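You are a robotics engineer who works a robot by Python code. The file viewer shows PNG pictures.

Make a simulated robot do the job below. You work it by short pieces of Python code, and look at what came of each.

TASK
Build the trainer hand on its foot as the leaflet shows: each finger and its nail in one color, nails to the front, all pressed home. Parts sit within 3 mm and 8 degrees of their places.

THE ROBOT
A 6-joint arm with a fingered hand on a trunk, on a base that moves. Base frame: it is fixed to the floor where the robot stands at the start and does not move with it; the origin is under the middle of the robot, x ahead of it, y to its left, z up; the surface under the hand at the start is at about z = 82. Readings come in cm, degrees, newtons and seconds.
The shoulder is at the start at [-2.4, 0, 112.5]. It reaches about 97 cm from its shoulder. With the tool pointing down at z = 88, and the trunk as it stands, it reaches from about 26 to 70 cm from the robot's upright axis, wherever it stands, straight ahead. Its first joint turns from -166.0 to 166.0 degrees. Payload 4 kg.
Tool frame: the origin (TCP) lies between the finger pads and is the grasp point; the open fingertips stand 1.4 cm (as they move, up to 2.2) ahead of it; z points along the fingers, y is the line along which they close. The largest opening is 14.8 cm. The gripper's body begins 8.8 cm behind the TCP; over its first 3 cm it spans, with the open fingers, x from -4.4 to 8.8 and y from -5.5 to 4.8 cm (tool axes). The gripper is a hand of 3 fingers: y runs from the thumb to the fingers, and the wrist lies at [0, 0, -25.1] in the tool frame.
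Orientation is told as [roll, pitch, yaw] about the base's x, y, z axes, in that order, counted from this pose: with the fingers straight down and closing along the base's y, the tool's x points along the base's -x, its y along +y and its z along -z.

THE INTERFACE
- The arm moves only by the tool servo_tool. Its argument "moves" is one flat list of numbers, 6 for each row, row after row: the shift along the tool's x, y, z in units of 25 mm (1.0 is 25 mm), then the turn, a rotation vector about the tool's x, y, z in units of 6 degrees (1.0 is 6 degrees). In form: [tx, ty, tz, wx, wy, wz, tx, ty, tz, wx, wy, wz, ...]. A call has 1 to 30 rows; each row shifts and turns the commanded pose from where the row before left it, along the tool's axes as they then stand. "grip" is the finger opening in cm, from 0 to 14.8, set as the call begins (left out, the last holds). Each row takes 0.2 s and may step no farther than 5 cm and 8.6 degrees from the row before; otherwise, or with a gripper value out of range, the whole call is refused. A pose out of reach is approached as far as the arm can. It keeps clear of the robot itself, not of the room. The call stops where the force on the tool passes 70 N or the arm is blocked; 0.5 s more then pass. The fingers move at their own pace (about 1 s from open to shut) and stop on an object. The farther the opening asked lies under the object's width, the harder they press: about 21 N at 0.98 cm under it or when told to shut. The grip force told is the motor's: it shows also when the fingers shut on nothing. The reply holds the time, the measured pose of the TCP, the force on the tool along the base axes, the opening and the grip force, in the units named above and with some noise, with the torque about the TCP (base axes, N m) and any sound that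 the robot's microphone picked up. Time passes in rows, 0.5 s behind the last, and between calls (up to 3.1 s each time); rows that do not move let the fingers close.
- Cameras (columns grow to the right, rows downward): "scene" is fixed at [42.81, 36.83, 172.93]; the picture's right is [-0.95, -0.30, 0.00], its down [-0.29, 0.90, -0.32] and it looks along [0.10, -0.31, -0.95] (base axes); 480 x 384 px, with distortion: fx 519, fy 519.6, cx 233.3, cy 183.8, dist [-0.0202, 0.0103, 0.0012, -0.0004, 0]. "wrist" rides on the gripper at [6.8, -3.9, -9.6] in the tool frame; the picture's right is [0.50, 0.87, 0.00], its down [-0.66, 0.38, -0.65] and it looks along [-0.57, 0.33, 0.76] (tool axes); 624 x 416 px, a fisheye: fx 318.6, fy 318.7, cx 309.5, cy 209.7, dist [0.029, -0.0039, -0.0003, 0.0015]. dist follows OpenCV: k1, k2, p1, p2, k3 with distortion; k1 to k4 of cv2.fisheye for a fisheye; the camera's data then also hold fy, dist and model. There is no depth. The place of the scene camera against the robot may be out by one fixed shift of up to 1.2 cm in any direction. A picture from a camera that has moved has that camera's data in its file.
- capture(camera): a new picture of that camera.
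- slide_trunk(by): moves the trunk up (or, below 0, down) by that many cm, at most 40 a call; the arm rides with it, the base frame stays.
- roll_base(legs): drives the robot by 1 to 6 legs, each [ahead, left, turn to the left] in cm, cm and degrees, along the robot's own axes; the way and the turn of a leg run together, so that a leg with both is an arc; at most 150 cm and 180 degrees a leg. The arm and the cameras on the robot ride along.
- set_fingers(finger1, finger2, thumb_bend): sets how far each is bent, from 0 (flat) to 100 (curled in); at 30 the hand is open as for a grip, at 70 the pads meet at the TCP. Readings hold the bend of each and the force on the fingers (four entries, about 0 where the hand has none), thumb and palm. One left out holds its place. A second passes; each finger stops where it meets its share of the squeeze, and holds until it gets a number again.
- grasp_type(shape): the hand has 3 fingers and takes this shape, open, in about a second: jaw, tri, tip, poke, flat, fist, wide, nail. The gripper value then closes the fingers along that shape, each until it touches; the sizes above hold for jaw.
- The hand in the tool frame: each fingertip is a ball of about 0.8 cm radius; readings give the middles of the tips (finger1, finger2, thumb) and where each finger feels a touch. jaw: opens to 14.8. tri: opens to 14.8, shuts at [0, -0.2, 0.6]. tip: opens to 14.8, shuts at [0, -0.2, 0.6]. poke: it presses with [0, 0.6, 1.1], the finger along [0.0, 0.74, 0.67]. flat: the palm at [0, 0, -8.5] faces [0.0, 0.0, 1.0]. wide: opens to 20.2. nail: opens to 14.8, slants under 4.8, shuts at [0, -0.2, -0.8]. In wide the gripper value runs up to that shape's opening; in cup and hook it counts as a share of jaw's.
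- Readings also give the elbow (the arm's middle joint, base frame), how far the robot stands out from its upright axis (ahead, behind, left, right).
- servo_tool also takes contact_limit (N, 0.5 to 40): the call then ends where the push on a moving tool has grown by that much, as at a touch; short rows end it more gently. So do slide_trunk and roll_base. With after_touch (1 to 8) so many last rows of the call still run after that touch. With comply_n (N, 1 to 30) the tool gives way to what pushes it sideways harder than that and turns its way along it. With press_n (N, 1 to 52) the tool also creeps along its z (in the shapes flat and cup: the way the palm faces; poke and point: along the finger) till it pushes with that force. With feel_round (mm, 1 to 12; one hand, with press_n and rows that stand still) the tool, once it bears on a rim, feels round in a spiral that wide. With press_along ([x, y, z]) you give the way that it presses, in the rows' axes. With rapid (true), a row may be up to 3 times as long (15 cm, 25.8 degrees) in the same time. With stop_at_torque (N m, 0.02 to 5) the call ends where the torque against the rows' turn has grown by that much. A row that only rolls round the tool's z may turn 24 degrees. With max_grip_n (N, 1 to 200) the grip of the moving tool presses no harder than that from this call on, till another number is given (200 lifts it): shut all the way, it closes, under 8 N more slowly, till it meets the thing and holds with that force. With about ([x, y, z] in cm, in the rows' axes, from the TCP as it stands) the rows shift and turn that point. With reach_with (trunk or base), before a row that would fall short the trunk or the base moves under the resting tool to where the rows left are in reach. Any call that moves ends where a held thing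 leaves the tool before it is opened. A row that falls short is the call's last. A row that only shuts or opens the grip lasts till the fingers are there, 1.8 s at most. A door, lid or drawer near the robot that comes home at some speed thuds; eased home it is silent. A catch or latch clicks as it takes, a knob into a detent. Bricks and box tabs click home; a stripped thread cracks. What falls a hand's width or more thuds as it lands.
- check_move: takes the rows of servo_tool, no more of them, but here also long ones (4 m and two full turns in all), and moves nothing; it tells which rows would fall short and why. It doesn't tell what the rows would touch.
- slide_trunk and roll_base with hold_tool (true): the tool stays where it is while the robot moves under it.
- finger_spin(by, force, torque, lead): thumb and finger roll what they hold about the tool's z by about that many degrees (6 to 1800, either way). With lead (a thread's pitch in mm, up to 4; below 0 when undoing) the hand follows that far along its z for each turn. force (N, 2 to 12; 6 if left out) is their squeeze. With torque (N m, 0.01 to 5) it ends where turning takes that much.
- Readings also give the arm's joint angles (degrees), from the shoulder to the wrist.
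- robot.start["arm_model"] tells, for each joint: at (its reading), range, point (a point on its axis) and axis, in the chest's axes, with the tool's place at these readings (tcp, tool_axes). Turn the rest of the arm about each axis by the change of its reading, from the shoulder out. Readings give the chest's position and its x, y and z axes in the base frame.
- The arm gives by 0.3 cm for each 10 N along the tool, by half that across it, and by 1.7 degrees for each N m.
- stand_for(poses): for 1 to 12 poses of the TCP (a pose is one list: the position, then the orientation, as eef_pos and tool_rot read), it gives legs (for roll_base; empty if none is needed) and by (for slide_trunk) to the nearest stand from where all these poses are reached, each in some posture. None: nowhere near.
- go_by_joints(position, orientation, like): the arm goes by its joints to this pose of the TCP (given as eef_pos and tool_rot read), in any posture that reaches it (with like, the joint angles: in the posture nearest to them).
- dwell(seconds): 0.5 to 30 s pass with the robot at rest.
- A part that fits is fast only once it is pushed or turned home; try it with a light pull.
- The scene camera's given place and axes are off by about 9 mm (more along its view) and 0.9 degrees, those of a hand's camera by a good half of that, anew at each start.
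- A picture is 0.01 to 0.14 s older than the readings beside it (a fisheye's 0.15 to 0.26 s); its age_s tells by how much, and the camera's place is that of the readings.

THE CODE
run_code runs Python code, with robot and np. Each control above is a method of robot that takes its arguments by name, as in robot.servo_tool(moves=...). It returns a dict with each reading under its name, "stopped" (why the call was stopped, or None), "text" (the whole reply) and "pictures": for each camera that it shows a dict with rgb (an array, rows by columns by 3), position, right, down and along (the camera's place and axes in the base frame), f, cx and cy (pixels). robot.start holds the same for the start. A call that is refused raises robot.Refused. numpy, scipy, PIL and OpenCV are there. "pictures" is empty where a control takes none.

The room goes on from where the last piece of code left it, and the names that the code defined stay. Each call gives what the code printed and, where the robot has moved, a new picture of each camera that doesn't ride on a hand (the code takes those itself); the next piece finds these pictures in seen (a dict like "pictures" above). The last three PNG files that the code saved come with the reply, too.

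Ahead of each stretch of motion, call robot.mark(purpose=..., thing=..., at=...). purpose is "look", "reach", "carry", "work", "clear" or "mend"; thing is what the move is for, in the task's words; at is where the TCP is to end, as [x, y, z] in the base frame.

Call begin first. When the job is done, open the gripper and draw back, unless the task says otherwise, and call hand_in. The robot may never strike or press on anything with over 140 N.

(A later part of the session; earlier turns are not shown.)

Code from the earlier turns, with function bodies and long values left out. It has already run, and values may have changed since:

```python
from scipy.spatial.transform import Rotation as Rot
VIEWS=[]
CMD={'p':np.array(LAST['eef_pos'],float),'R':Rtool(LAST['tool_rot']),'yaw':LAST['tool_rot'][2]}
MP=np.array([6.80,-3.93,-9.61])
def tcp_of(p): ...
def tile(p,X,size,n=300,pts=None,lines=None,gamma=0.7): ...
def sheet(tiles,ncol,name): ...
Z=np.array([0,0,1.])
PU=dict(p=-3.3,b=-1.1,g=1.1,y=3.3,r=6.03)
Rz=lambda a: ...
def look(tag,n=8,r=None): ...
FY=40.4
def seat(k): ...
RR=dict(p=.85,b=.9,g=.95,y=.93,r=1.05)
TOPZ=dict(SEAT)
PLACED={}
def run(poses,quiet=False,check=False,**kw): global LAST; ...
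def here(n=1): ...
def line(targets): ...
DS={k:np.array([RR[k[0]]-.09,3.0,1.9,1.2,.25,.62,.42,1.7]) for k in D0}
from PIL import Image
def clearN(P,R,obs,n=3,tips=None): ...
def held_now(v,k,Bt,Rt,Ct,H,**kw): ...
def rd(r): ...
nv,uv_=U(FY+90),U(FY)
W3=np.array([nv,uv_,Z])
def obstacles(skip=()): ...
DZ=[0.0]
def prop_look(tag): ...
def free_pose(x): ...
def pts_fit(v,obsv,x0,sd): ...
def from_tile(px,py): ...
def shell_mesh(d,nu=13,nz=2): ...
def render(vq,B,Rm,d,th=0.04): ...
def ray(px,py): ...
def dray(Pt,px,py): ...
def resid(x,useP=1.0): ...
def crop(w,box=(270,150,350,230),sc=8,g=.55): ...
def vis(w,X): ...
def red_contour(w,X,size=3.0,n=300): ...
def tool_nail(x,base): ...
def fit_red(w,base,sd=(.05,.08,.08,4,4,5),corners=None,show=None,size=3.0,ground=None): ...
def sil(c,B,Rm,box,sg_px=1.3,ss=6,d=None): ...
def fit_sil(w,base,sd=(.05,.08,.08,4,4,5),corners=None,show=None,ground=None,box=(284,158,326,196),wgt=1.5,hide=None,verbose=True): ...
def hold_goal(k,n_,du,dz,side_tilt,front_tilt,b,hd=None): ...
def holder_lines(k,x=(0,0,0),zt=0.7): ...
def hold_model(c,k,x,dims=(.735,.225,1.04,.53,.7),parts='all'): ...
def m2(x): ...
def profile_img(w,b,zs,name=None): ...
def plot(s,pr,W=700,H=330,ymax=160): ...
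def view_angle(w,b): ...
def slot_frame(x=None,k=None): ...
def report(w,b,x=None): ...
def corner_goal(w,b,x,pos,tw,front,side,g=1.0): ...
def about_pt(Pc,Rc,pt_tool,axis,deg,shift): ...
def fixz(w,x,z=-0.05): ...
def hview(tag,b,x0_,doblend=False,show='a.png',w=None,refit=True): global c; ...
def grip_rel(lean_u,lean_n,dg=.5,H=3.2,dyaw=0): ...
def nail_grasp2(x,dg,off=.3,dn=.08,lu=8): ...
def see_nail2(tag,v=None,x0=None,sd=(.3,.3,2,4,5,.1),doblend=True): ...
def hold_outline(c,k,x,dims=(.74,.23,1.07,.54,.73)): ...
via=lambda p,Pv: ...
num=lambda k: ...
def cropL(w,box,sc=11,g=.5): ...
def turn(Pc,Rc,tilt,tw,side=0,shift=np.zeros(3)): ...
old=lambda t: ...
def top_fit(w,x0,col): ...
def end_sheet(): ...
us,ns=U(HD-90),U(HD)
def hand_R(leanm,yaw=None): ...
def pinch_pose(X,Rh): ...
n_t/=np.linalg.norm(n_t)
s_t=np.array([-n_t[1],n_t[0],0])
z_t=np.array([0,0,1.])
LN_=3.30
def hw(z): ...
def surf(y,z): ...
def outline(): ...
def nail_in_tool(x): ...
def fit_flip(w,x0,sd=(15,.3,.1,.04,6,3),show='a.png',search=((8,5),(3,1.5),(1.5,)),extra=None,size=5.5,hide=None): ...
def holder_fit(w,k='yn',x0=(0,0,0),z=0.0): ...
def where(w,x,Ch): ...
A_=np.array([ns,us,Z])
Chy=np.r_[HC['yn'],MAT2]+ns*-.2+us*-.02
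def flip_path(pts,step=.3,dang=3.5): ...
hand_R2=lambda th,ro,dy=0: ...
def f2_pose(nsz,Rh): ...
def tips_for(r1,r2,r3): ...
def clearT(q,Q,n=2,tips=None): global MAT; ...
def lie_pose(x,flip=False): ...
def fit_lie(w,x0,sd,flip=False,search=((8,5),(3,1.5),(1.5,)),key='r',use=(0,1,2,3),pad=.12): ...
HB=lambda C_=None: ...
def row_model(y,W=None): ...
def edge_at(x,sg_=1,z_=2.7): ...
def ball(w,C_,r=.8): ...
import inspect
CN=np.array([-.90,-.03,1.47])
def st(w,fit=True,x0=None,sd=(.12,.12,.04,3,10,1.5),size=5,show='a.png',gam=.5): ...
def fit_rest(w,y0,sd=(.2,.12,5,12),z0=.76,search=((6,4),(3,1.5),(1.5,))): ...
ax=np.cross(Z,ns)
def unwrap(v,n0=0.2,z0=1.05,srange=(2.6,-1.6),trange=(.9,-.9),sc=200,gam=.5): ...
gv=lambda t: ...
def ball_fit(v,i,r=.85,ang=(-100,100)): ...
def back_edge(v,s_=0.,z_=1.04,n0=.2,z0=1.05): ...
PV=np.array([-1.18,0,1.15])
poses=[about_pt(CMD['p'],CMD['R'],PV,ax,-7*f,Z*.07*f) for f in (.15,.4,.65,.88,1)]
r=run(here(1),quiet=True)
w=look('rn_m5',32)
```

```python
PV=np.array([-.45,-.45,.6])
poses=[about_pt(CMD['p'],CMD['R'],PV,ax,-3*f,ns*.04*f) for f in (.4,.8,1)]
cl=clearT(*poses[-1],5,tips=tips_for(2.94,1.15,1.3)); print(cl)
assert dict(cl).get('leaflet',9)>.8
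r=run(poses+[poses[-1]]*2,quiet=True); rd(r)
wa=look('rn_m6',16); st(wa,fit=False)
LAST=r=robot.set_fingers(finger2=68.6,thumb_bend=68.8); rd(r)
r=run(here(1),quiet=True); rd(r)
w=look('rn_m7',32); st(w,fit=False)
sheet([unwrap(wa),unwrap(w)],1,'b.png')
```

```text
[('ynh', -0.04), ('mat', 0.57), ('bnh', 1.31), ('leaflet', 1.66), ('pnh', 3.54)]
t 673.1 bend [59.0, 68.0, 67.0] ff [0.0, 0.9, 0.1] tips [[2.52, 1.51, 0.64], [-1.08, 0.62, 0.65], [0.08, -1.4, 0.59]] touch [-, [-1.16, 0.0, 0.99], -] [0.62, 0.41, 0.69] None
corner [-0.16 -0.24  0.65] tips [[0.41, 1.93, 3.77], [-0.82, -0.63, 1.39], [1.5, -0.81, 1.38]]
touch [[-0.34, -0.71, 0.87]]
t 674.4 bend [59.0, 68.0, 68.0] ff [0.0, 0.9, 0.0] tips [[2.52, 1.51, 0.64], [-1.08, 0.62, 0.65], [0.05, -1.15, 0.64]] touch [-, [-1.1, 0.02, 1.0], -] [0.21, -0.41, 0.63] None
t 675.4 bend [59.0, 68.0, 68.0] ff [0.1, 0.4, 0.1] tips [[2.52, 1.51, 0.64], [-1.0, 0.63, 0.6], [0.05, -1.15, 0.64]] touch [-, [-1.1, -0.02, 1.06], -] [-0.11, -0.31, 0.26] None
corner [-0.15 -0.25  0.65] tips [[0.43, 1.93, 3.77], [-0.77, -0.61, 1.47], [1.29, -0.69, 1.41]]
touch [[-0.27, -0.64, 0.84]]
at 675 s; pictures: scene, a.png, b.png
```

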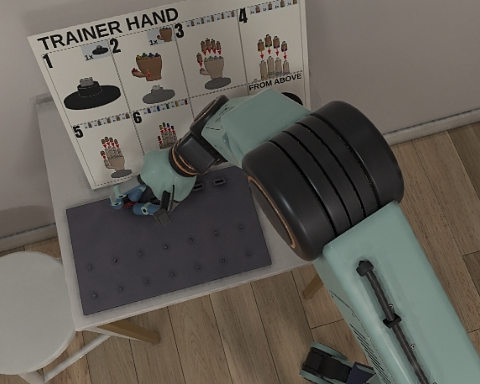

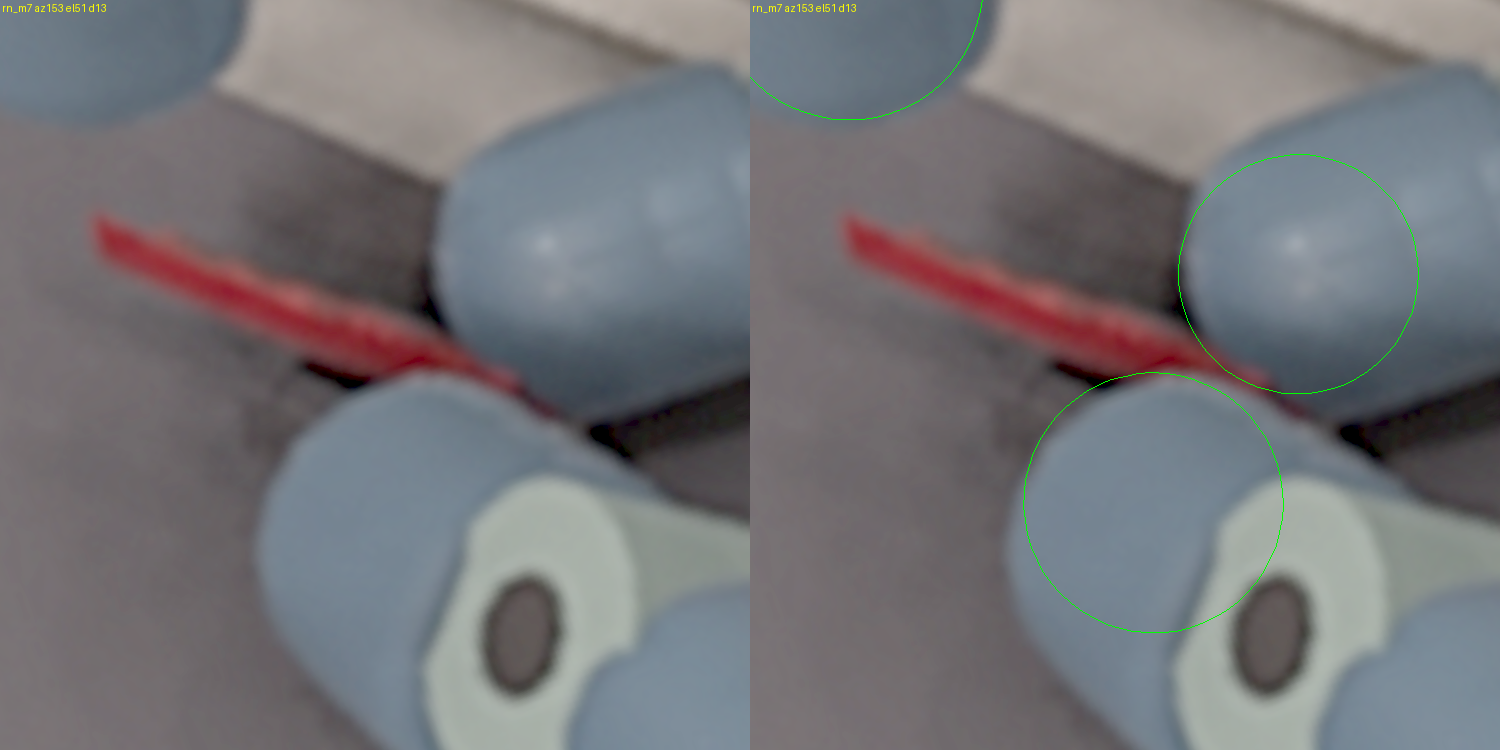

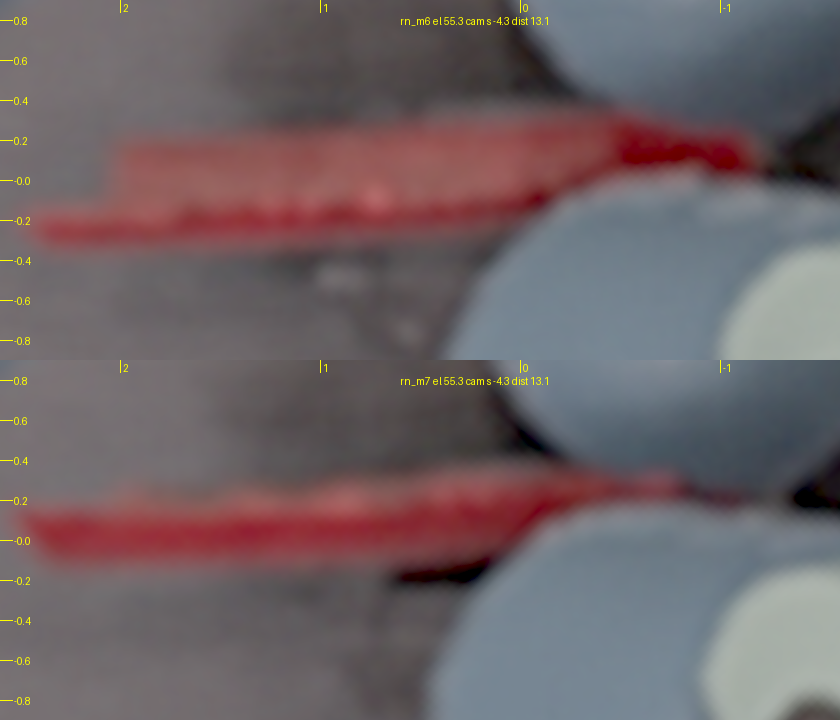

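```python
LAST=r=robot.set_fingers(finger2=68.8,thumb_bend=70.8); rd(r)
r=run(here(1),quiet=True); rd(r)
w=look('rn_m8',32); st(w,fit=False)
sheet([unwrap(gv('rn_m7')),unwrap(w)],1,'b.png')
```

```text
t 676.7 bend [59.0, 68.0, 70.0] ff [0.0, 1.4, 1.6] tips [[2.52, 1.51, 0.64], [-1.0, 0.63, 0.6], [0.01, -0.71, 0.58]] touch [-, [-0.77, 0.07, 0.91], [-0.49, -0.48, 0.79]] [-0.01, 0.07, 1.01] None
t 677.4 bend [59.0, 68.0, 70.0] ff [0.1, 0.7, 1.4] tips [[2.52, 1.51, 0.64], [-1.02, 0.52, 0.55], [0.05, -0.81, 0.57]] touch [-, [-0.86, 0.0, 0.93], [-0.51, -0.73, 1.06]] [-0.02, -0.11, 1.21] None
corner [-0.12 -0.27  0.68] tips [[0.45, 1.91, 3.8], [-0.67, -0.73, 1.49], [1.03, -0.62, 1.61]]
touch [[-0.14, -0.59, 1.11], [0.67, -0.6, 0.96]]
at 677 s; pictures: scene, a.png, b.png
```

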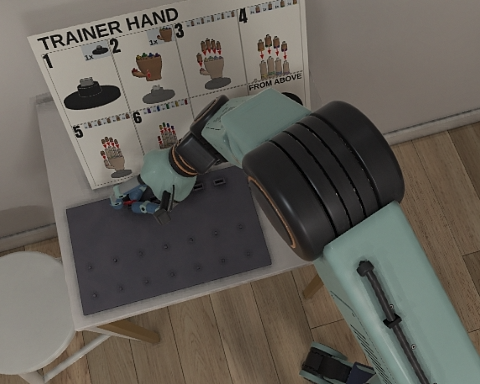

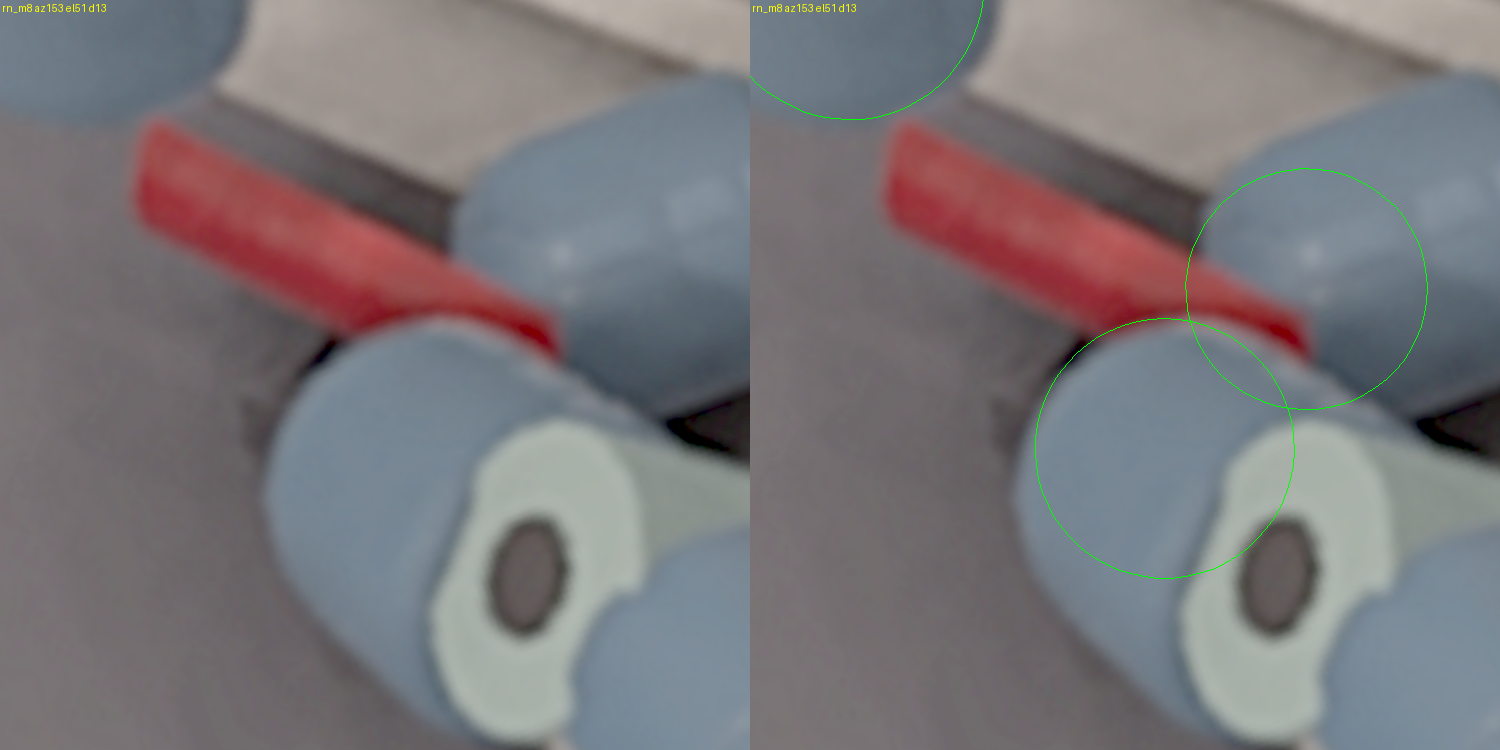

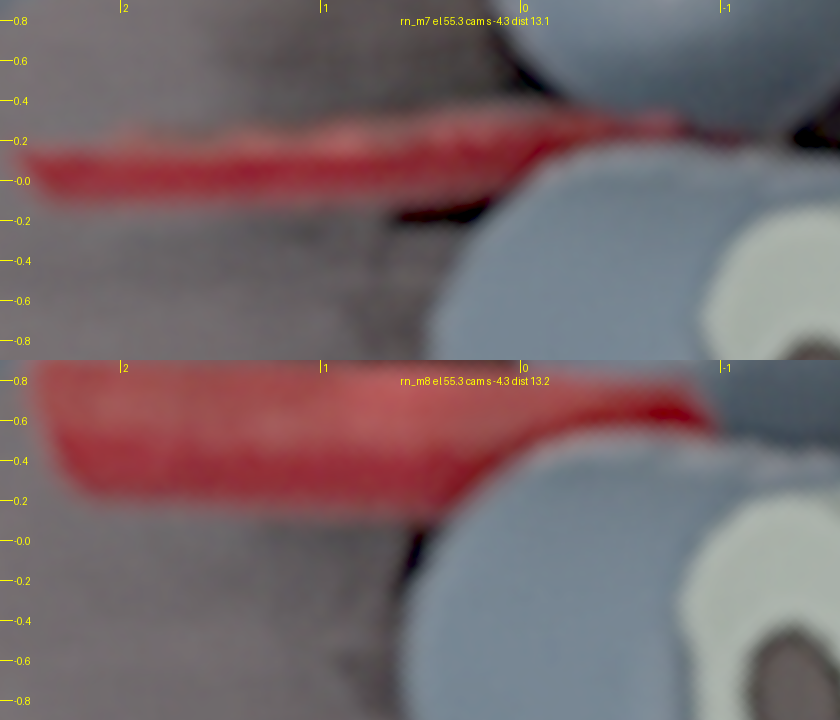

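```python
P,R=tcp_of(w); print('nail axis (rounded end) in tool',R.T@(-us),'n_t',n_t,'s_t',s_t,'z_t',z_t)
e=R.T@(-us); ph0=np.degrees(np.arctan2(-e@s_t,e@z_t)); print(ph0)
xf=fit_flip(w,[ph0,2.75,0,0,0,0],sd=(10,.3,.15,.08,10,6),search=((10,6),(4,2),(1.5,)))
where(w,xf,Chy)
```

```text
nail axis (rounded end) in tool [-0.61 -0.42 -0.67] n_t [ 0.51 -0.86  0.  ] s_t [0.86 0.51 0.  ] z_t [0. 0. 1.]
132.313357619429
phi 132.5 from flat end 2.68 y 0.02 dx -0.00 twist 0.3 tilt 4.5 score 60/67
pinch [ 0.26 -0.61  1.53] round tip [ 0.28 -1.22  1.55] its corners [ 0.04 -1.09  1.  ] [ 0.06 -1.09  2.1 ] flat corners [-0.11  2.07  0.92] [-0.09  2.07  2.16]
axis (n,s,z) [ 0.03 -1.    0.  ] normal [ 1.    0.03 -0.02]
at 677 s; pictures: a.png
```

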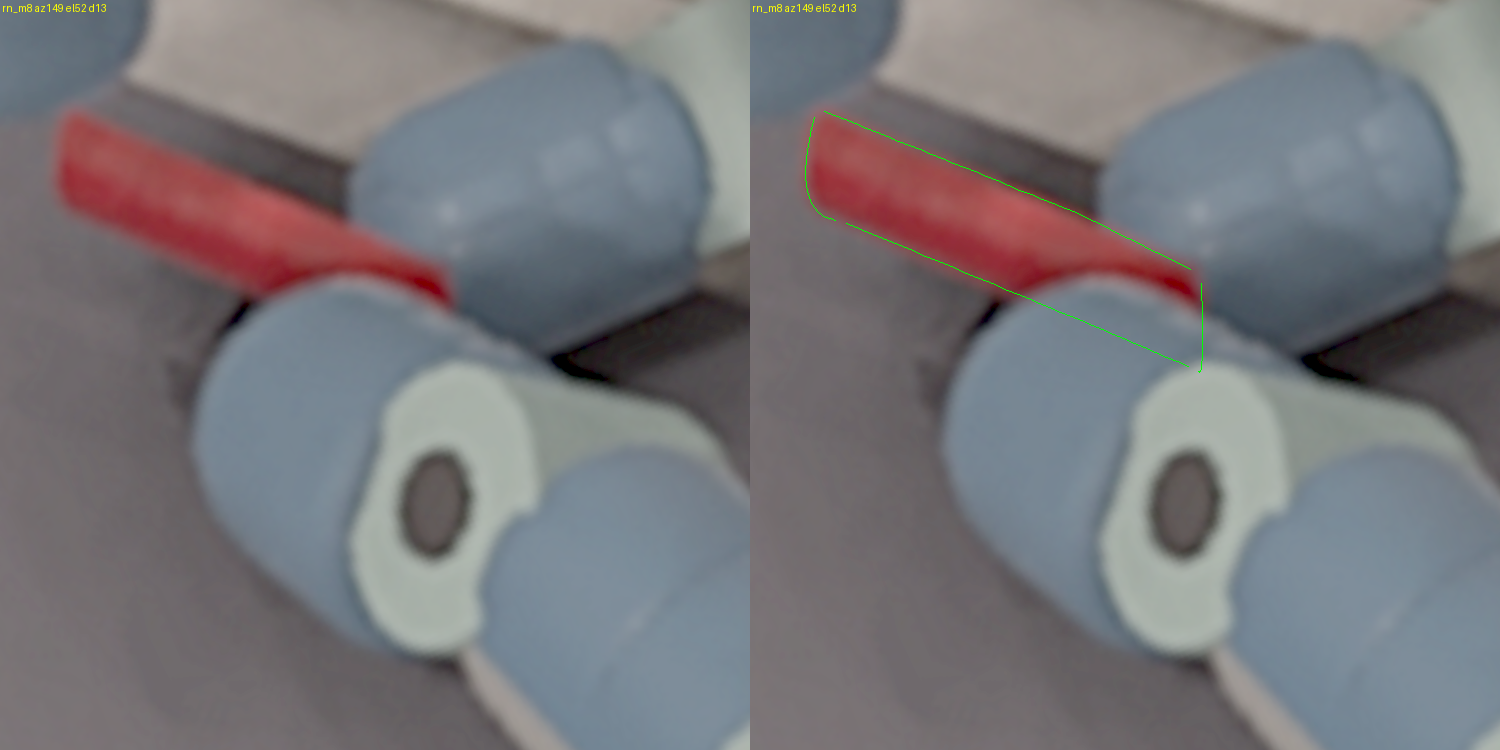

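```python
LAST=r=robot.set_fingers(finger2=70.4,thumb_bend=71.0); rd(r)
Rc=CMD['R'].copy(); q=CMD['p']+Z*.5
robot.mark(purpose='carry',thing='red nail',at=(seat('r')+Z*1.2).tolist())
r=run(line([(CMD['p']+Z*.24,Rc,.08),(q,Rc,.13)])+[(q,Rc)]*3,quiet=True); rd(r)
w=look('rn_up',32); st(w,fit=False,show='b.png')
xf=fit_flip(w,xf,sd=(10,.3,.15,.08,10,6)); where(w,xf,Chy)
```

```text
t 678.6 bend [59.0, 68.0, 70.0] ff [0.0, 2.4, 3.0] tips [[2.52, 1.51, 0.64], [-1.0, 0.65, 0.72], [-0.02, -0.69, 0.59]] touch [-, [-0.9, 0.14, 0.93], [-0.53, -0.55, 1.06]] [-0.28, 0.51, 0.86] None
t 680.2 bend [59.0, 69.0, 69.0] ff [0.1, 1.7, 1.7] tips [[2.52, 1.51, 0.64], [-0.66, 0.55, 0.62], [0.0, -0.78, 0.51]] touch [-, [-0.43, 0.0, 0.58], [-0.36, -0.25, 0.6]] [0.11, 0.04, 0.17] None
corner [-0.05 -0.15  1.04] tips [[0.52, 2.02, 4.16], [-0.43, -0.33, 2.01], [1.04, -0.56, 2.0]]
touch [[0.16, -0.45, 1.98], [0.41, -0.5, 1.92]]
phi 132.4 from flat end 2.89 y 0.07 dx -0.03 twist 2.2 tilt -5.8 score 63/71
pinch [ 0.33 -0.49  1.9 ] round tip [ 0.31 -0.9   1.97] its corners [ 0.08 -0.72  1.43] [ 0.13 -0.73  2.53] flat corners [0.49 2.41 1.36] [0.55 2.4  2.6 ]
axis (n,s,z) [-0.15 -0.99  0.  ] normal [ 0.99 -0.15 -0.05]
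at 680 s; pictures: scene, b.png, a.png
```

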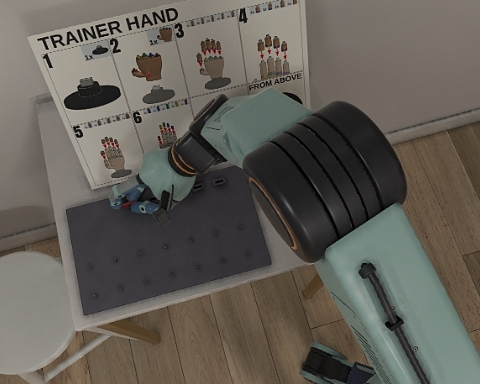

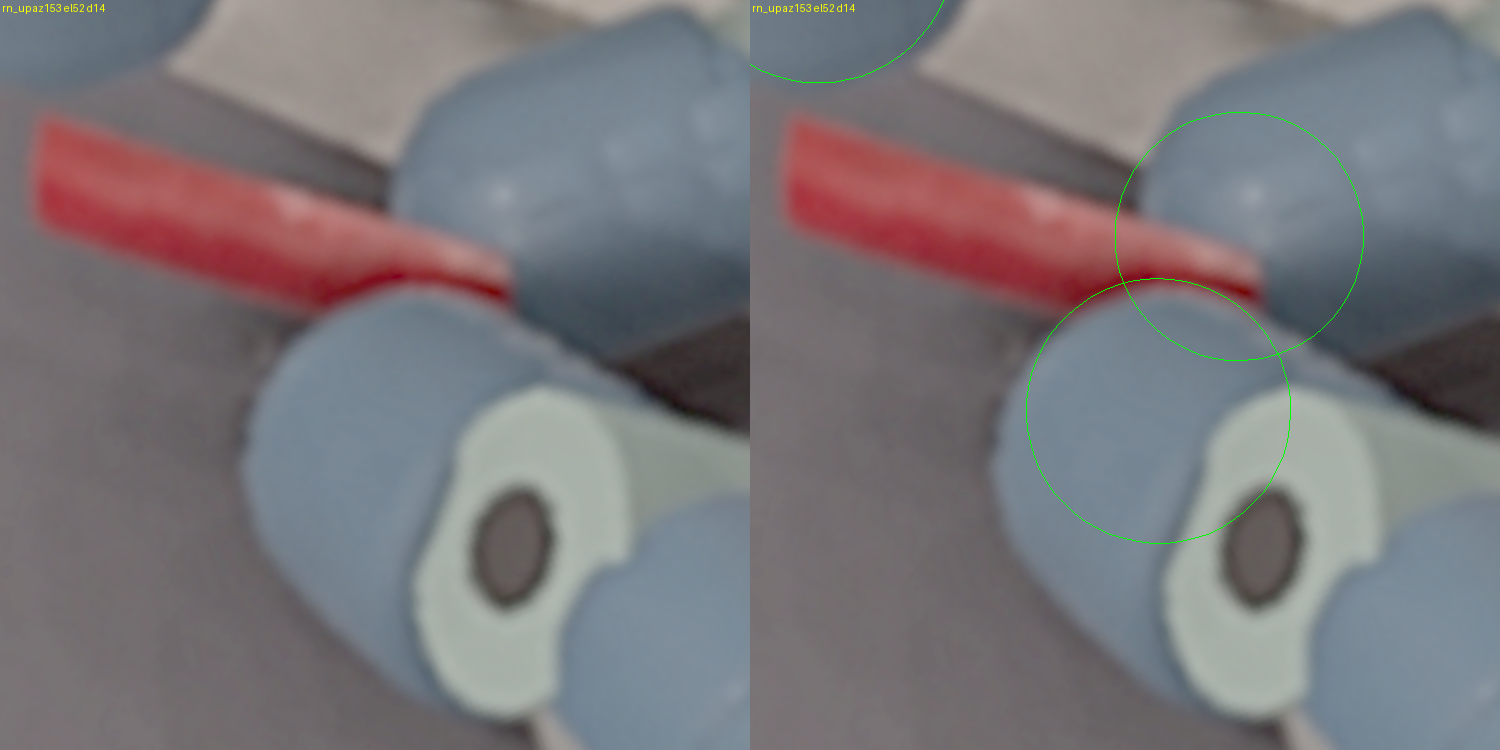

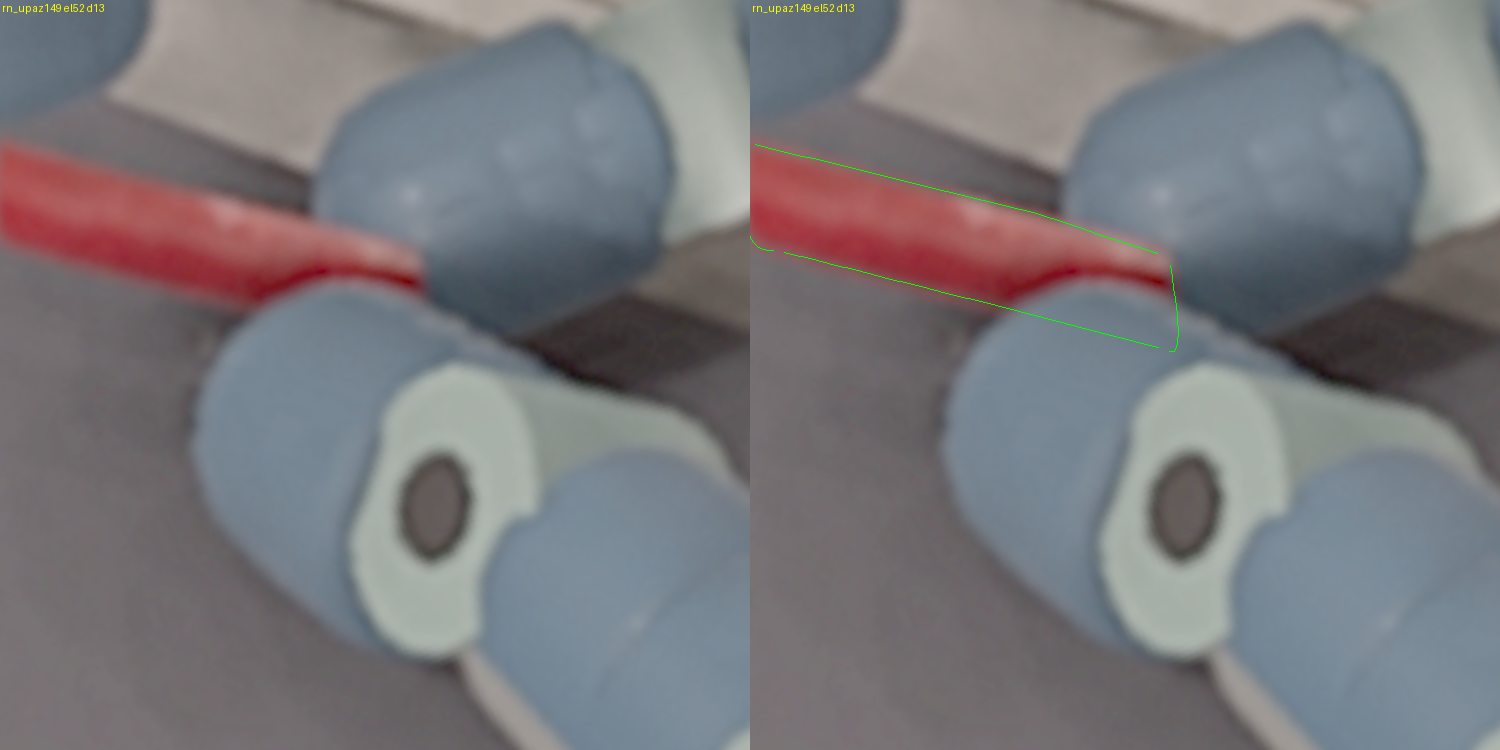

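```python
LAST=r=robot.dwell(seconds=3); rd(r)
w2=look('rn_up2',32)
xf2=fit_flip(w2,xf,sd=(10,.3,.15,.08,10,6),size=7)
box=(260,140,360,240)
d=np.abs(w2['rgb'].astype(int)-w['rgb'].astype(int)).astype(np.uint8)*6
sheet([crop(w,box,6),crop(w2,box,6),np.array(Image.fromarray(d).crop(box).resize((600,600)))],3,'b.png')
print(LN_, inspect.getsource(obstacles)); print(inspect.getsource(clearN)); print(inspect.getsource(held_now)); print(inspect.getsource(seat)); print(DS, PLACED, TOPZ)
```

```text
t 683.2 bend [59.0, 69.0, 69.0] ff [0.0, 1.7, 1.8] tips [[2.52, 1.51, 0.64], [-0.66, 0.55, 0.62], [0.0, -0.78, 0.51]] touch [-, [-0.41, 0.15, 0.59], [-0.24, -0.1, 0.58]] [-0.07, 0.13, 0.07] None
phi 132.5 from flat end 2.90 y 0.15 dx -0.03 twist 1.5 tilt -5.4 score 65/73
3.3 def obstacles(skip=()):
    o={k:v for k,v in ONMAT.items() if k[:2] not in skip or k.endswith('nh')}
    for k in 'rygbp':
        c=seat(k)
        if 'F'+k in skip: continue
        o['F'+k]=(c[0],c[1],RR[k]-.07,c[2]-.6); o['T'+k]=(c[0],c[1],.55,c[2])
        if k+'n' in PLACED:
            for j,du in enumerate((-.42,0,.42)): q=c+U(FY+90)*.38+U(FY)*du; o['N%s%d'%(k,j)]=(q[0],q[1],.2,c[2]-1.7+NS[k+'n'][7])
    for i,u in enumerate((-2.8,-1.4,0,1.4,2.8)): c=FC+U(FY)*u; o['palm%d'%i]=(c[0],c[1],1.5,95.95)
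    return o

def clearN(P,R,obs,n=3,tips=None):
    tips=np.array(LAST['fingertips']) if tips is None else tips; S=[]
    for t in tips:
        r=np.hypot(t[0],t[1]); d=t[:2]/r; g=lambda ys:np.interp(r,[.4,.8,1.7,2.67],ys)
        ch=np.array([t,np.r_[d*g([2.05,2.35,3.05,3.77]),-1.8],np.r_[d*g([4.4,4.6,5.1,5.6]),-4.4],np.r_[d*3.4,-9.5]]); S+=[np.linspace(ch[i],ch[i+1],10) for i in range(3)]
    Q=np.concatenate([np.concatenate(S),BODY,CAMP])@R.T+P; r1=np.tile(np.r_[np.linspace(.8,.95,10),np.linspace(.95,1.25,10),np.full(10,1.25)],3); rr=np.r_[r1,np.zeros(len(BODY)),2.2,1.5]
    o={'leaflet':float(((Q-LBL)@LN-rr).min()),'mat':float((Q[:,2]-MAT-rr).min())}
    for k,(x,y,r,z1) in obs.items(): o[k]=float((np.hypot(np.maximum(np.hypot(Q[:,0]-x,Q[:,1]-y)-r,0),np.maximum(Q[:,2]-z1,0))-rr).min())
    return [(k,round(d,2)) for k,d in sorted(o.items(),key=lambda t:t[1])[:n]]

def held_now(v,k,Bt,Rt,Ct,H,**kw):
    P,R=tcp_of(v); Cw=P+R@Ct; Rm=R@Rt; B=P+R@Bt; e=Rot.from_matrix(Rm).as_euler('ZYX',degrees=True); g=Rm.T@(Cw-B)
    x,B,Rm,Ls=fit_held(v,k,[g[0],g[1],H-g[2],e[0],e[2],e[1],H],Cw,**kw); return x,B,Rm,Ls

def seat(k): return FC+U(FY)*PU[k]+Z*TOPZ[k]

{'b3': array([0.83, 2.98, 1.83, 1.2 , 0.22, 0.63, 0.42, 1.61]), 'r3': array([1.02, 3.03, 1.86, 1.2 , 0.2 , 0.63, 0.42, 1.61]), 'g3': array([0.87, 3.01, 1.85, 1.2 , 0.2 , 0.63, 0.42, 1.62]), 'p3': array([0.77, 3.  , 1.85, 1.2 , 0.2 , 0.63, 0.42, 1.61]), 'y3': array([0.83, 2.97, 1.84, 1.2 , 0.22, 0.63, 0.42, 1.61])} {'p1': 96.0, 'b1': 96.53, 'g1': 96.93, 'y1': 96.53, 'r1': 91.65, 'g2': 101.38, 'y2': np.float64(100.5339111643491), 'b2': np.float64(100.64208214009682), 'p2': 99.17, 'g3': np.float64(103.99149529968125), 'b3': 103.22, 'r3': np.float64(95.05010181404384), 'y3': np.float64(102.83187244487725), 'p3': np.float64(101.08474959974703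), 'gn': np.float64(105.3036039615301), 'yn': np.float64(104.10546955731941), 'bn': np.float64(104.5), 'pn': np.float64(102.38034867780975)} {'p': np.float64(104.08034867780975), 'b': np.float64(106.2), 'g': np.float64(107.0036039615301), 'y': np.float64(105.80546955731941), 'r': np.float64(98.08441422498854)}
at 683 s; pictures: scene, a.png, b.png
```

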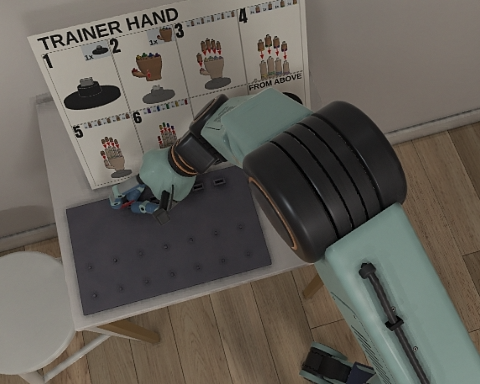

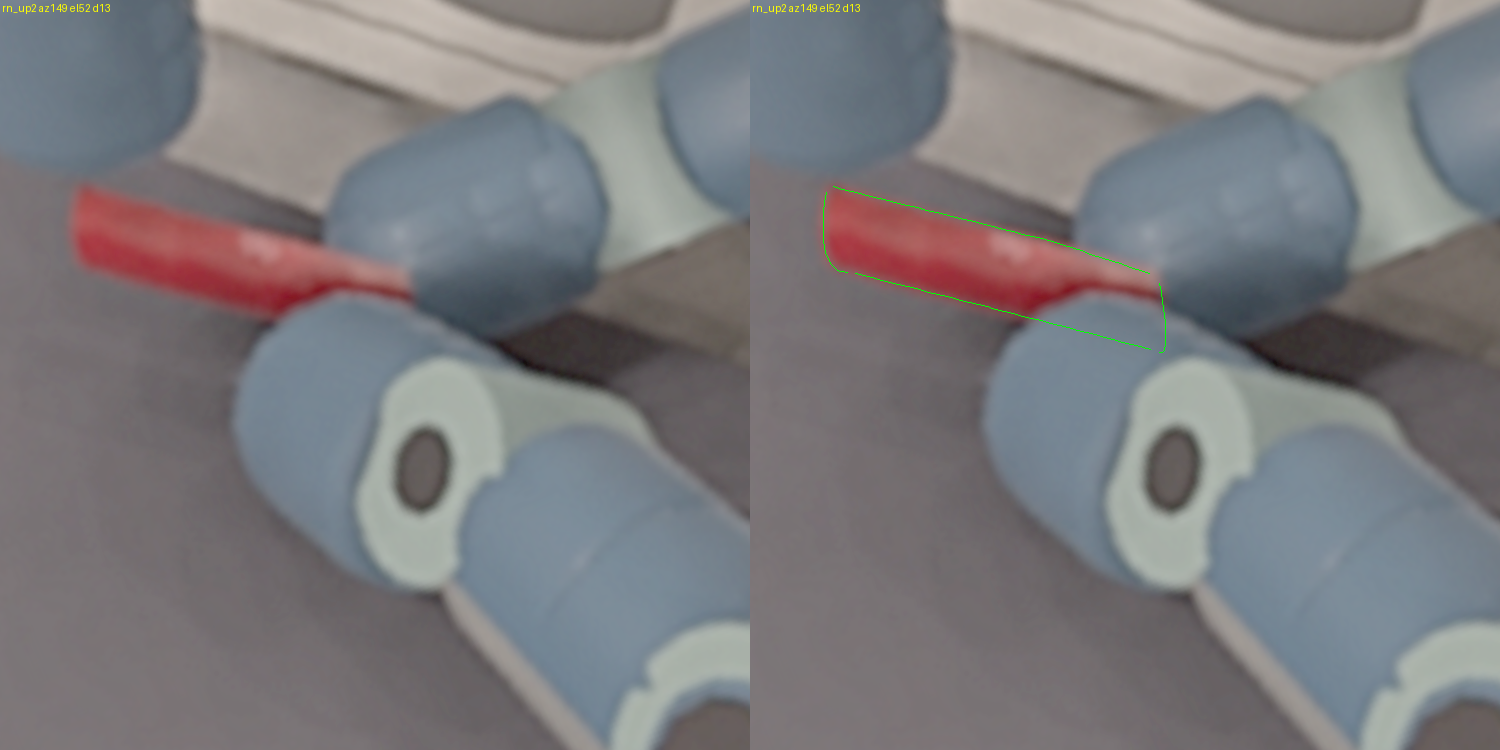

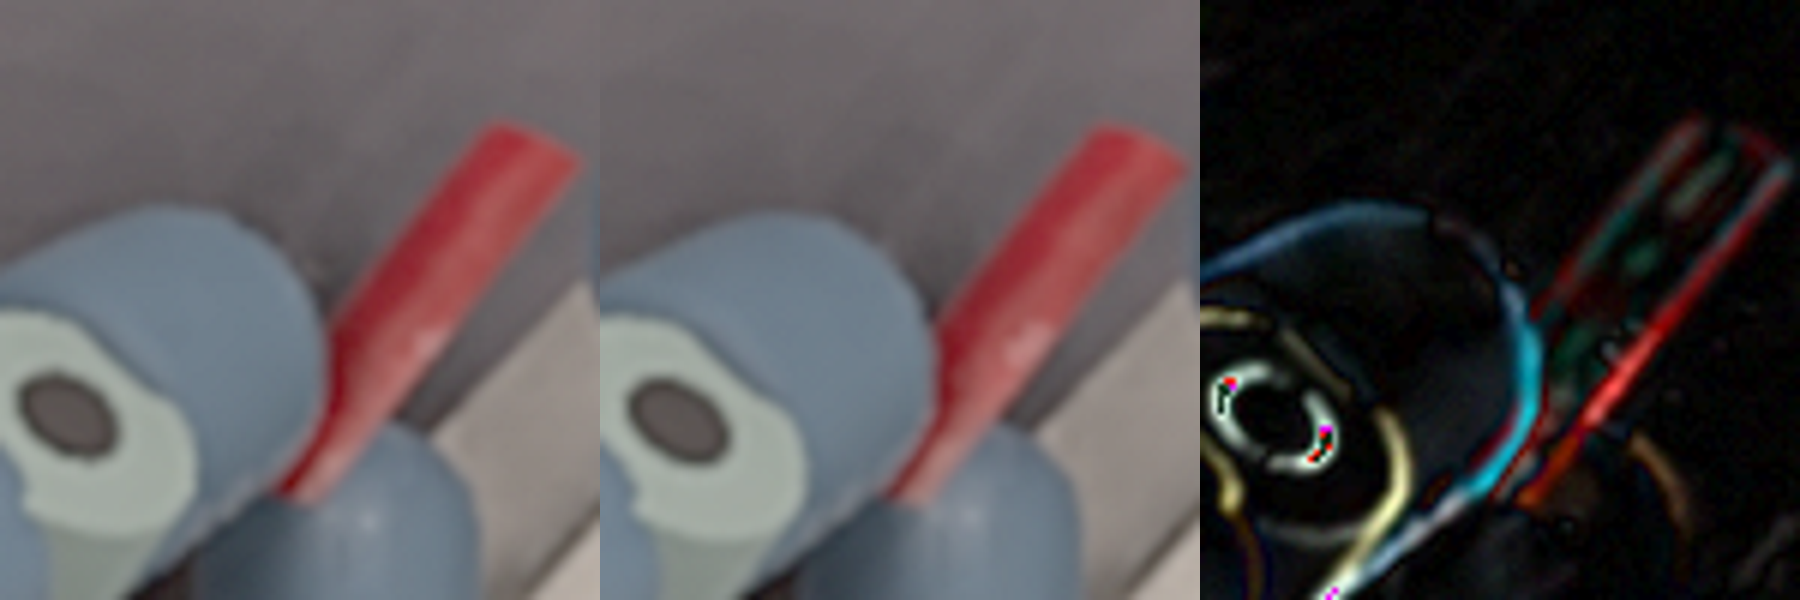

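```python
print(RR,PU,FY,W3)
print([v['tag'] for v in VIEWS if v['tag'].startswith(('rn','r3','pn','bn'))])
Bt,Rt=nail_in_tool(xf2); print(Bt,Rt)
ST=seat('r')-Z*.31
def goalT(n_,dz,tilt,du=0,side=0,Bt_=None,Rt_=None):
    B_=Bt if Bt_ is None else Bt_; R_=Rt if Rt_ is None else Rt_
    Rd=Rz(FY+90)@Rot.from_euler('yx',[tilt,side],degrees=True).as_matrix(); Rg=Rd@R_.T
    return ST+nv*n_+uv_*du+Z*dz-Rg@B_,Rg
for dz,n_ in ((.45,.6),(-.85,.47),(-1.7,.4)):
    Pg,Rg=goalT(n_,dz,4); print(Pg,'lean',W3@(-Rg[:,2]),'cam',W3@(Pg+Rg@MP-ST),'f1',W3@(Pg+Rg@[2.52,1.51,.64]-ST),clearT(Pg,Rg,6))
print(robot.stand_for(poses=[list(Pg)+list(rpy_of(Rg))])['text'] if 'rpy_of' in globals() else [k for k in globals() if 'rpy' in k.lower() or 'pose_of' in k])
```

```text
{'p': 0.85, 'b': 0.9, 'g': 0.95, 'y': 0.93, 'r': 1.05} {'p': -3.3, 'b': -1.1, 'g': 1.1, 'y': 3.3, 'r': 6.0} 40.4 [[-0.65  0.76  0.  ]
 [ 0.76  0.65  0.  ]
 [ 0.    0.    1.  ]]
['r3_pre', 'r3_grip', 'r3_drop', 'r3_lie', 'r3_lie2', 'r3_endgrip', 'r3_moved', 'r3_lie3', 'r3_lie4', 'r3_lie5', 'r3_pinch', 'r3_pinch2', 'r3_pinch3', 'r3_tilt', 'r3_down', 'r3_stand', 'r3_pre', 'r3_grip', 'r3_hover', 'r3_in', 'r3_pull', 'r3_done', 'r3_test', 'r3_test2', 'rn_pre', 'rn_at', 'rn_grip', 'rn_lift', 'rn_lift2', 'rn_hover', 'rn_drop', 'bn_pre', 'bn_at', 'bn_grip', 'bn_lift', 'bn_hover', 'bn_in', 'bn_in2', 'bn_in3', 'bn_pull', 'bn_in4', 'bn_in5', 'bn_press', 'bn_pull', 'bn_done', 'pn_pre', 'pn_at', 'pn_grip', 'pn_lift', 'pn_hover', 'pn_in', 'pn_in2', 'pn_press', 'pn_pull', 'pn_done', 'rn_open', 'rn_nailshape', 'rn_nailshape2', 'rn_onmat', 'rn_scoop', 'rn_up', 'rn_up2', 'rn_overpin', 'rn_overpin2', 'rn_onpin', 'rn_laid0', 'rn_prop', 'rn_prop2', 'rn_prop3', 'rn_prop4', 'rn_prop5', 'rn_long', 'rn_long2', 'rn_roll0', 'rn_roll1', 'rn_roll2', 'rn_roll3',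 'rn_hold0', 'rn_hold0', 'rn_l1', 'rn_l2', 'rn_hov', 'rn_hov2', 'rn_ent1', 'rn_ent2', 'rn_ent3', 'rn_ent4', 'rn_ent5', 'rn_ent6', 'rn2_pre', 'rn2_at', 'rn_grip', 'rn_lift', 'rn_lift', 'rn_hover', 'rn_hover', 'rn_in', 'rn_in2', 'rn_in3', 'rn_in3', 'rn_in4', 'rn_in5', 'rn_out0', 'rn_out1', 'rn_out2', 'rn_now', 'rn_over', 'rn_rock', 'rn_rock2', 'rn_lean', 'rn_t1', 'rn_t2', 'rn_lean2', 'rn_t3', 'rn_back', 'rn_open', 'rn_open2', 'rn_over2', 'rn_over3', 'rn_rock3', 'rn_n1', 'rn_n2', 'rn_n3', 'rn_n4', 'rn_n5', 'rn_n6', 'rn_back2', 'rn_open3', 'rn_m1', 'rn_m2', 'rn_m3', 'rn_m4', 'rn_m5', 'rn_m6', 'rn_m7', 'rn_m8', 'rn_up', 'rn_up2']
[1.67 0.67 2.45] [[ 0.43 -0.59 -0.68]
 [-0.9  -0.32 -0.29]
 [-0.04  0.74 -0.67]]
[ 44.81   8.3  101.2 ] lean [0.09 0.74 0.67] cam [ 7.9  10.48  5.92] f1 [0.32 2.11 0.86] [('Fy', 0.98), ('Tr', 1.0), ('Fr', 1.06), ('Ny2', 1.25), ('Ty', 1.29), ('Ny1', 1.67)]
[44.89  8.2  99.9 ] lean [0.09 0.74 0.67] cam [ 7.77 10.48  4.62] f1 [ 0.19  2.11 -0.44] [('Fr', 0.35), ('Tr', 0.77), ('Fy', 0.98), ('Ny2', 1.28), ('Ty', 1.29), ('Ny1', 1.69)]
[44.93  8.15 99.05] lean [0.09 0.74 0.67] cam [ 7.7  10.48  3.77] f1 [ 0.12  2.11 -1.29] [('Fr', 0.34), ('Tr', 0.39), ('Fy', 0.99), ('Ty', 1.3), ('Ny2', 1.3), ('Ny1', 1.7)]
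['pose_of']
at 683 s; pictures: none, as the robot has not moved
```

```python
DZ[0]=0
def last(t,k=-1): return [v for v in VIEWS if v['tag']==t][k]
s=seat('r'); T=[]
for v in (last('r3_done'),last('rn_hover',-1),last('rn_in',-1),last('rn_in2'),last('rn_in5'),last('rn_out1')):
    T.append(tile(v,s-Z*.7,4.2,560,gamma=.55))
sheet(T,3,'a.png')
T=[]
for v in (last('pn_hover'),last('pn_in'),last('pn_in2'),last('pn_done'),last('bn_in'),last('bn_done')):
    T.append(tile(v,seat(v['tag'][0])-Z*.5,4.2,560,gamma=.55))
sheet(T,3,'b.png')
DZ[0]=.3
```

```text
at 683 s; pictures: a.png, b.png
```

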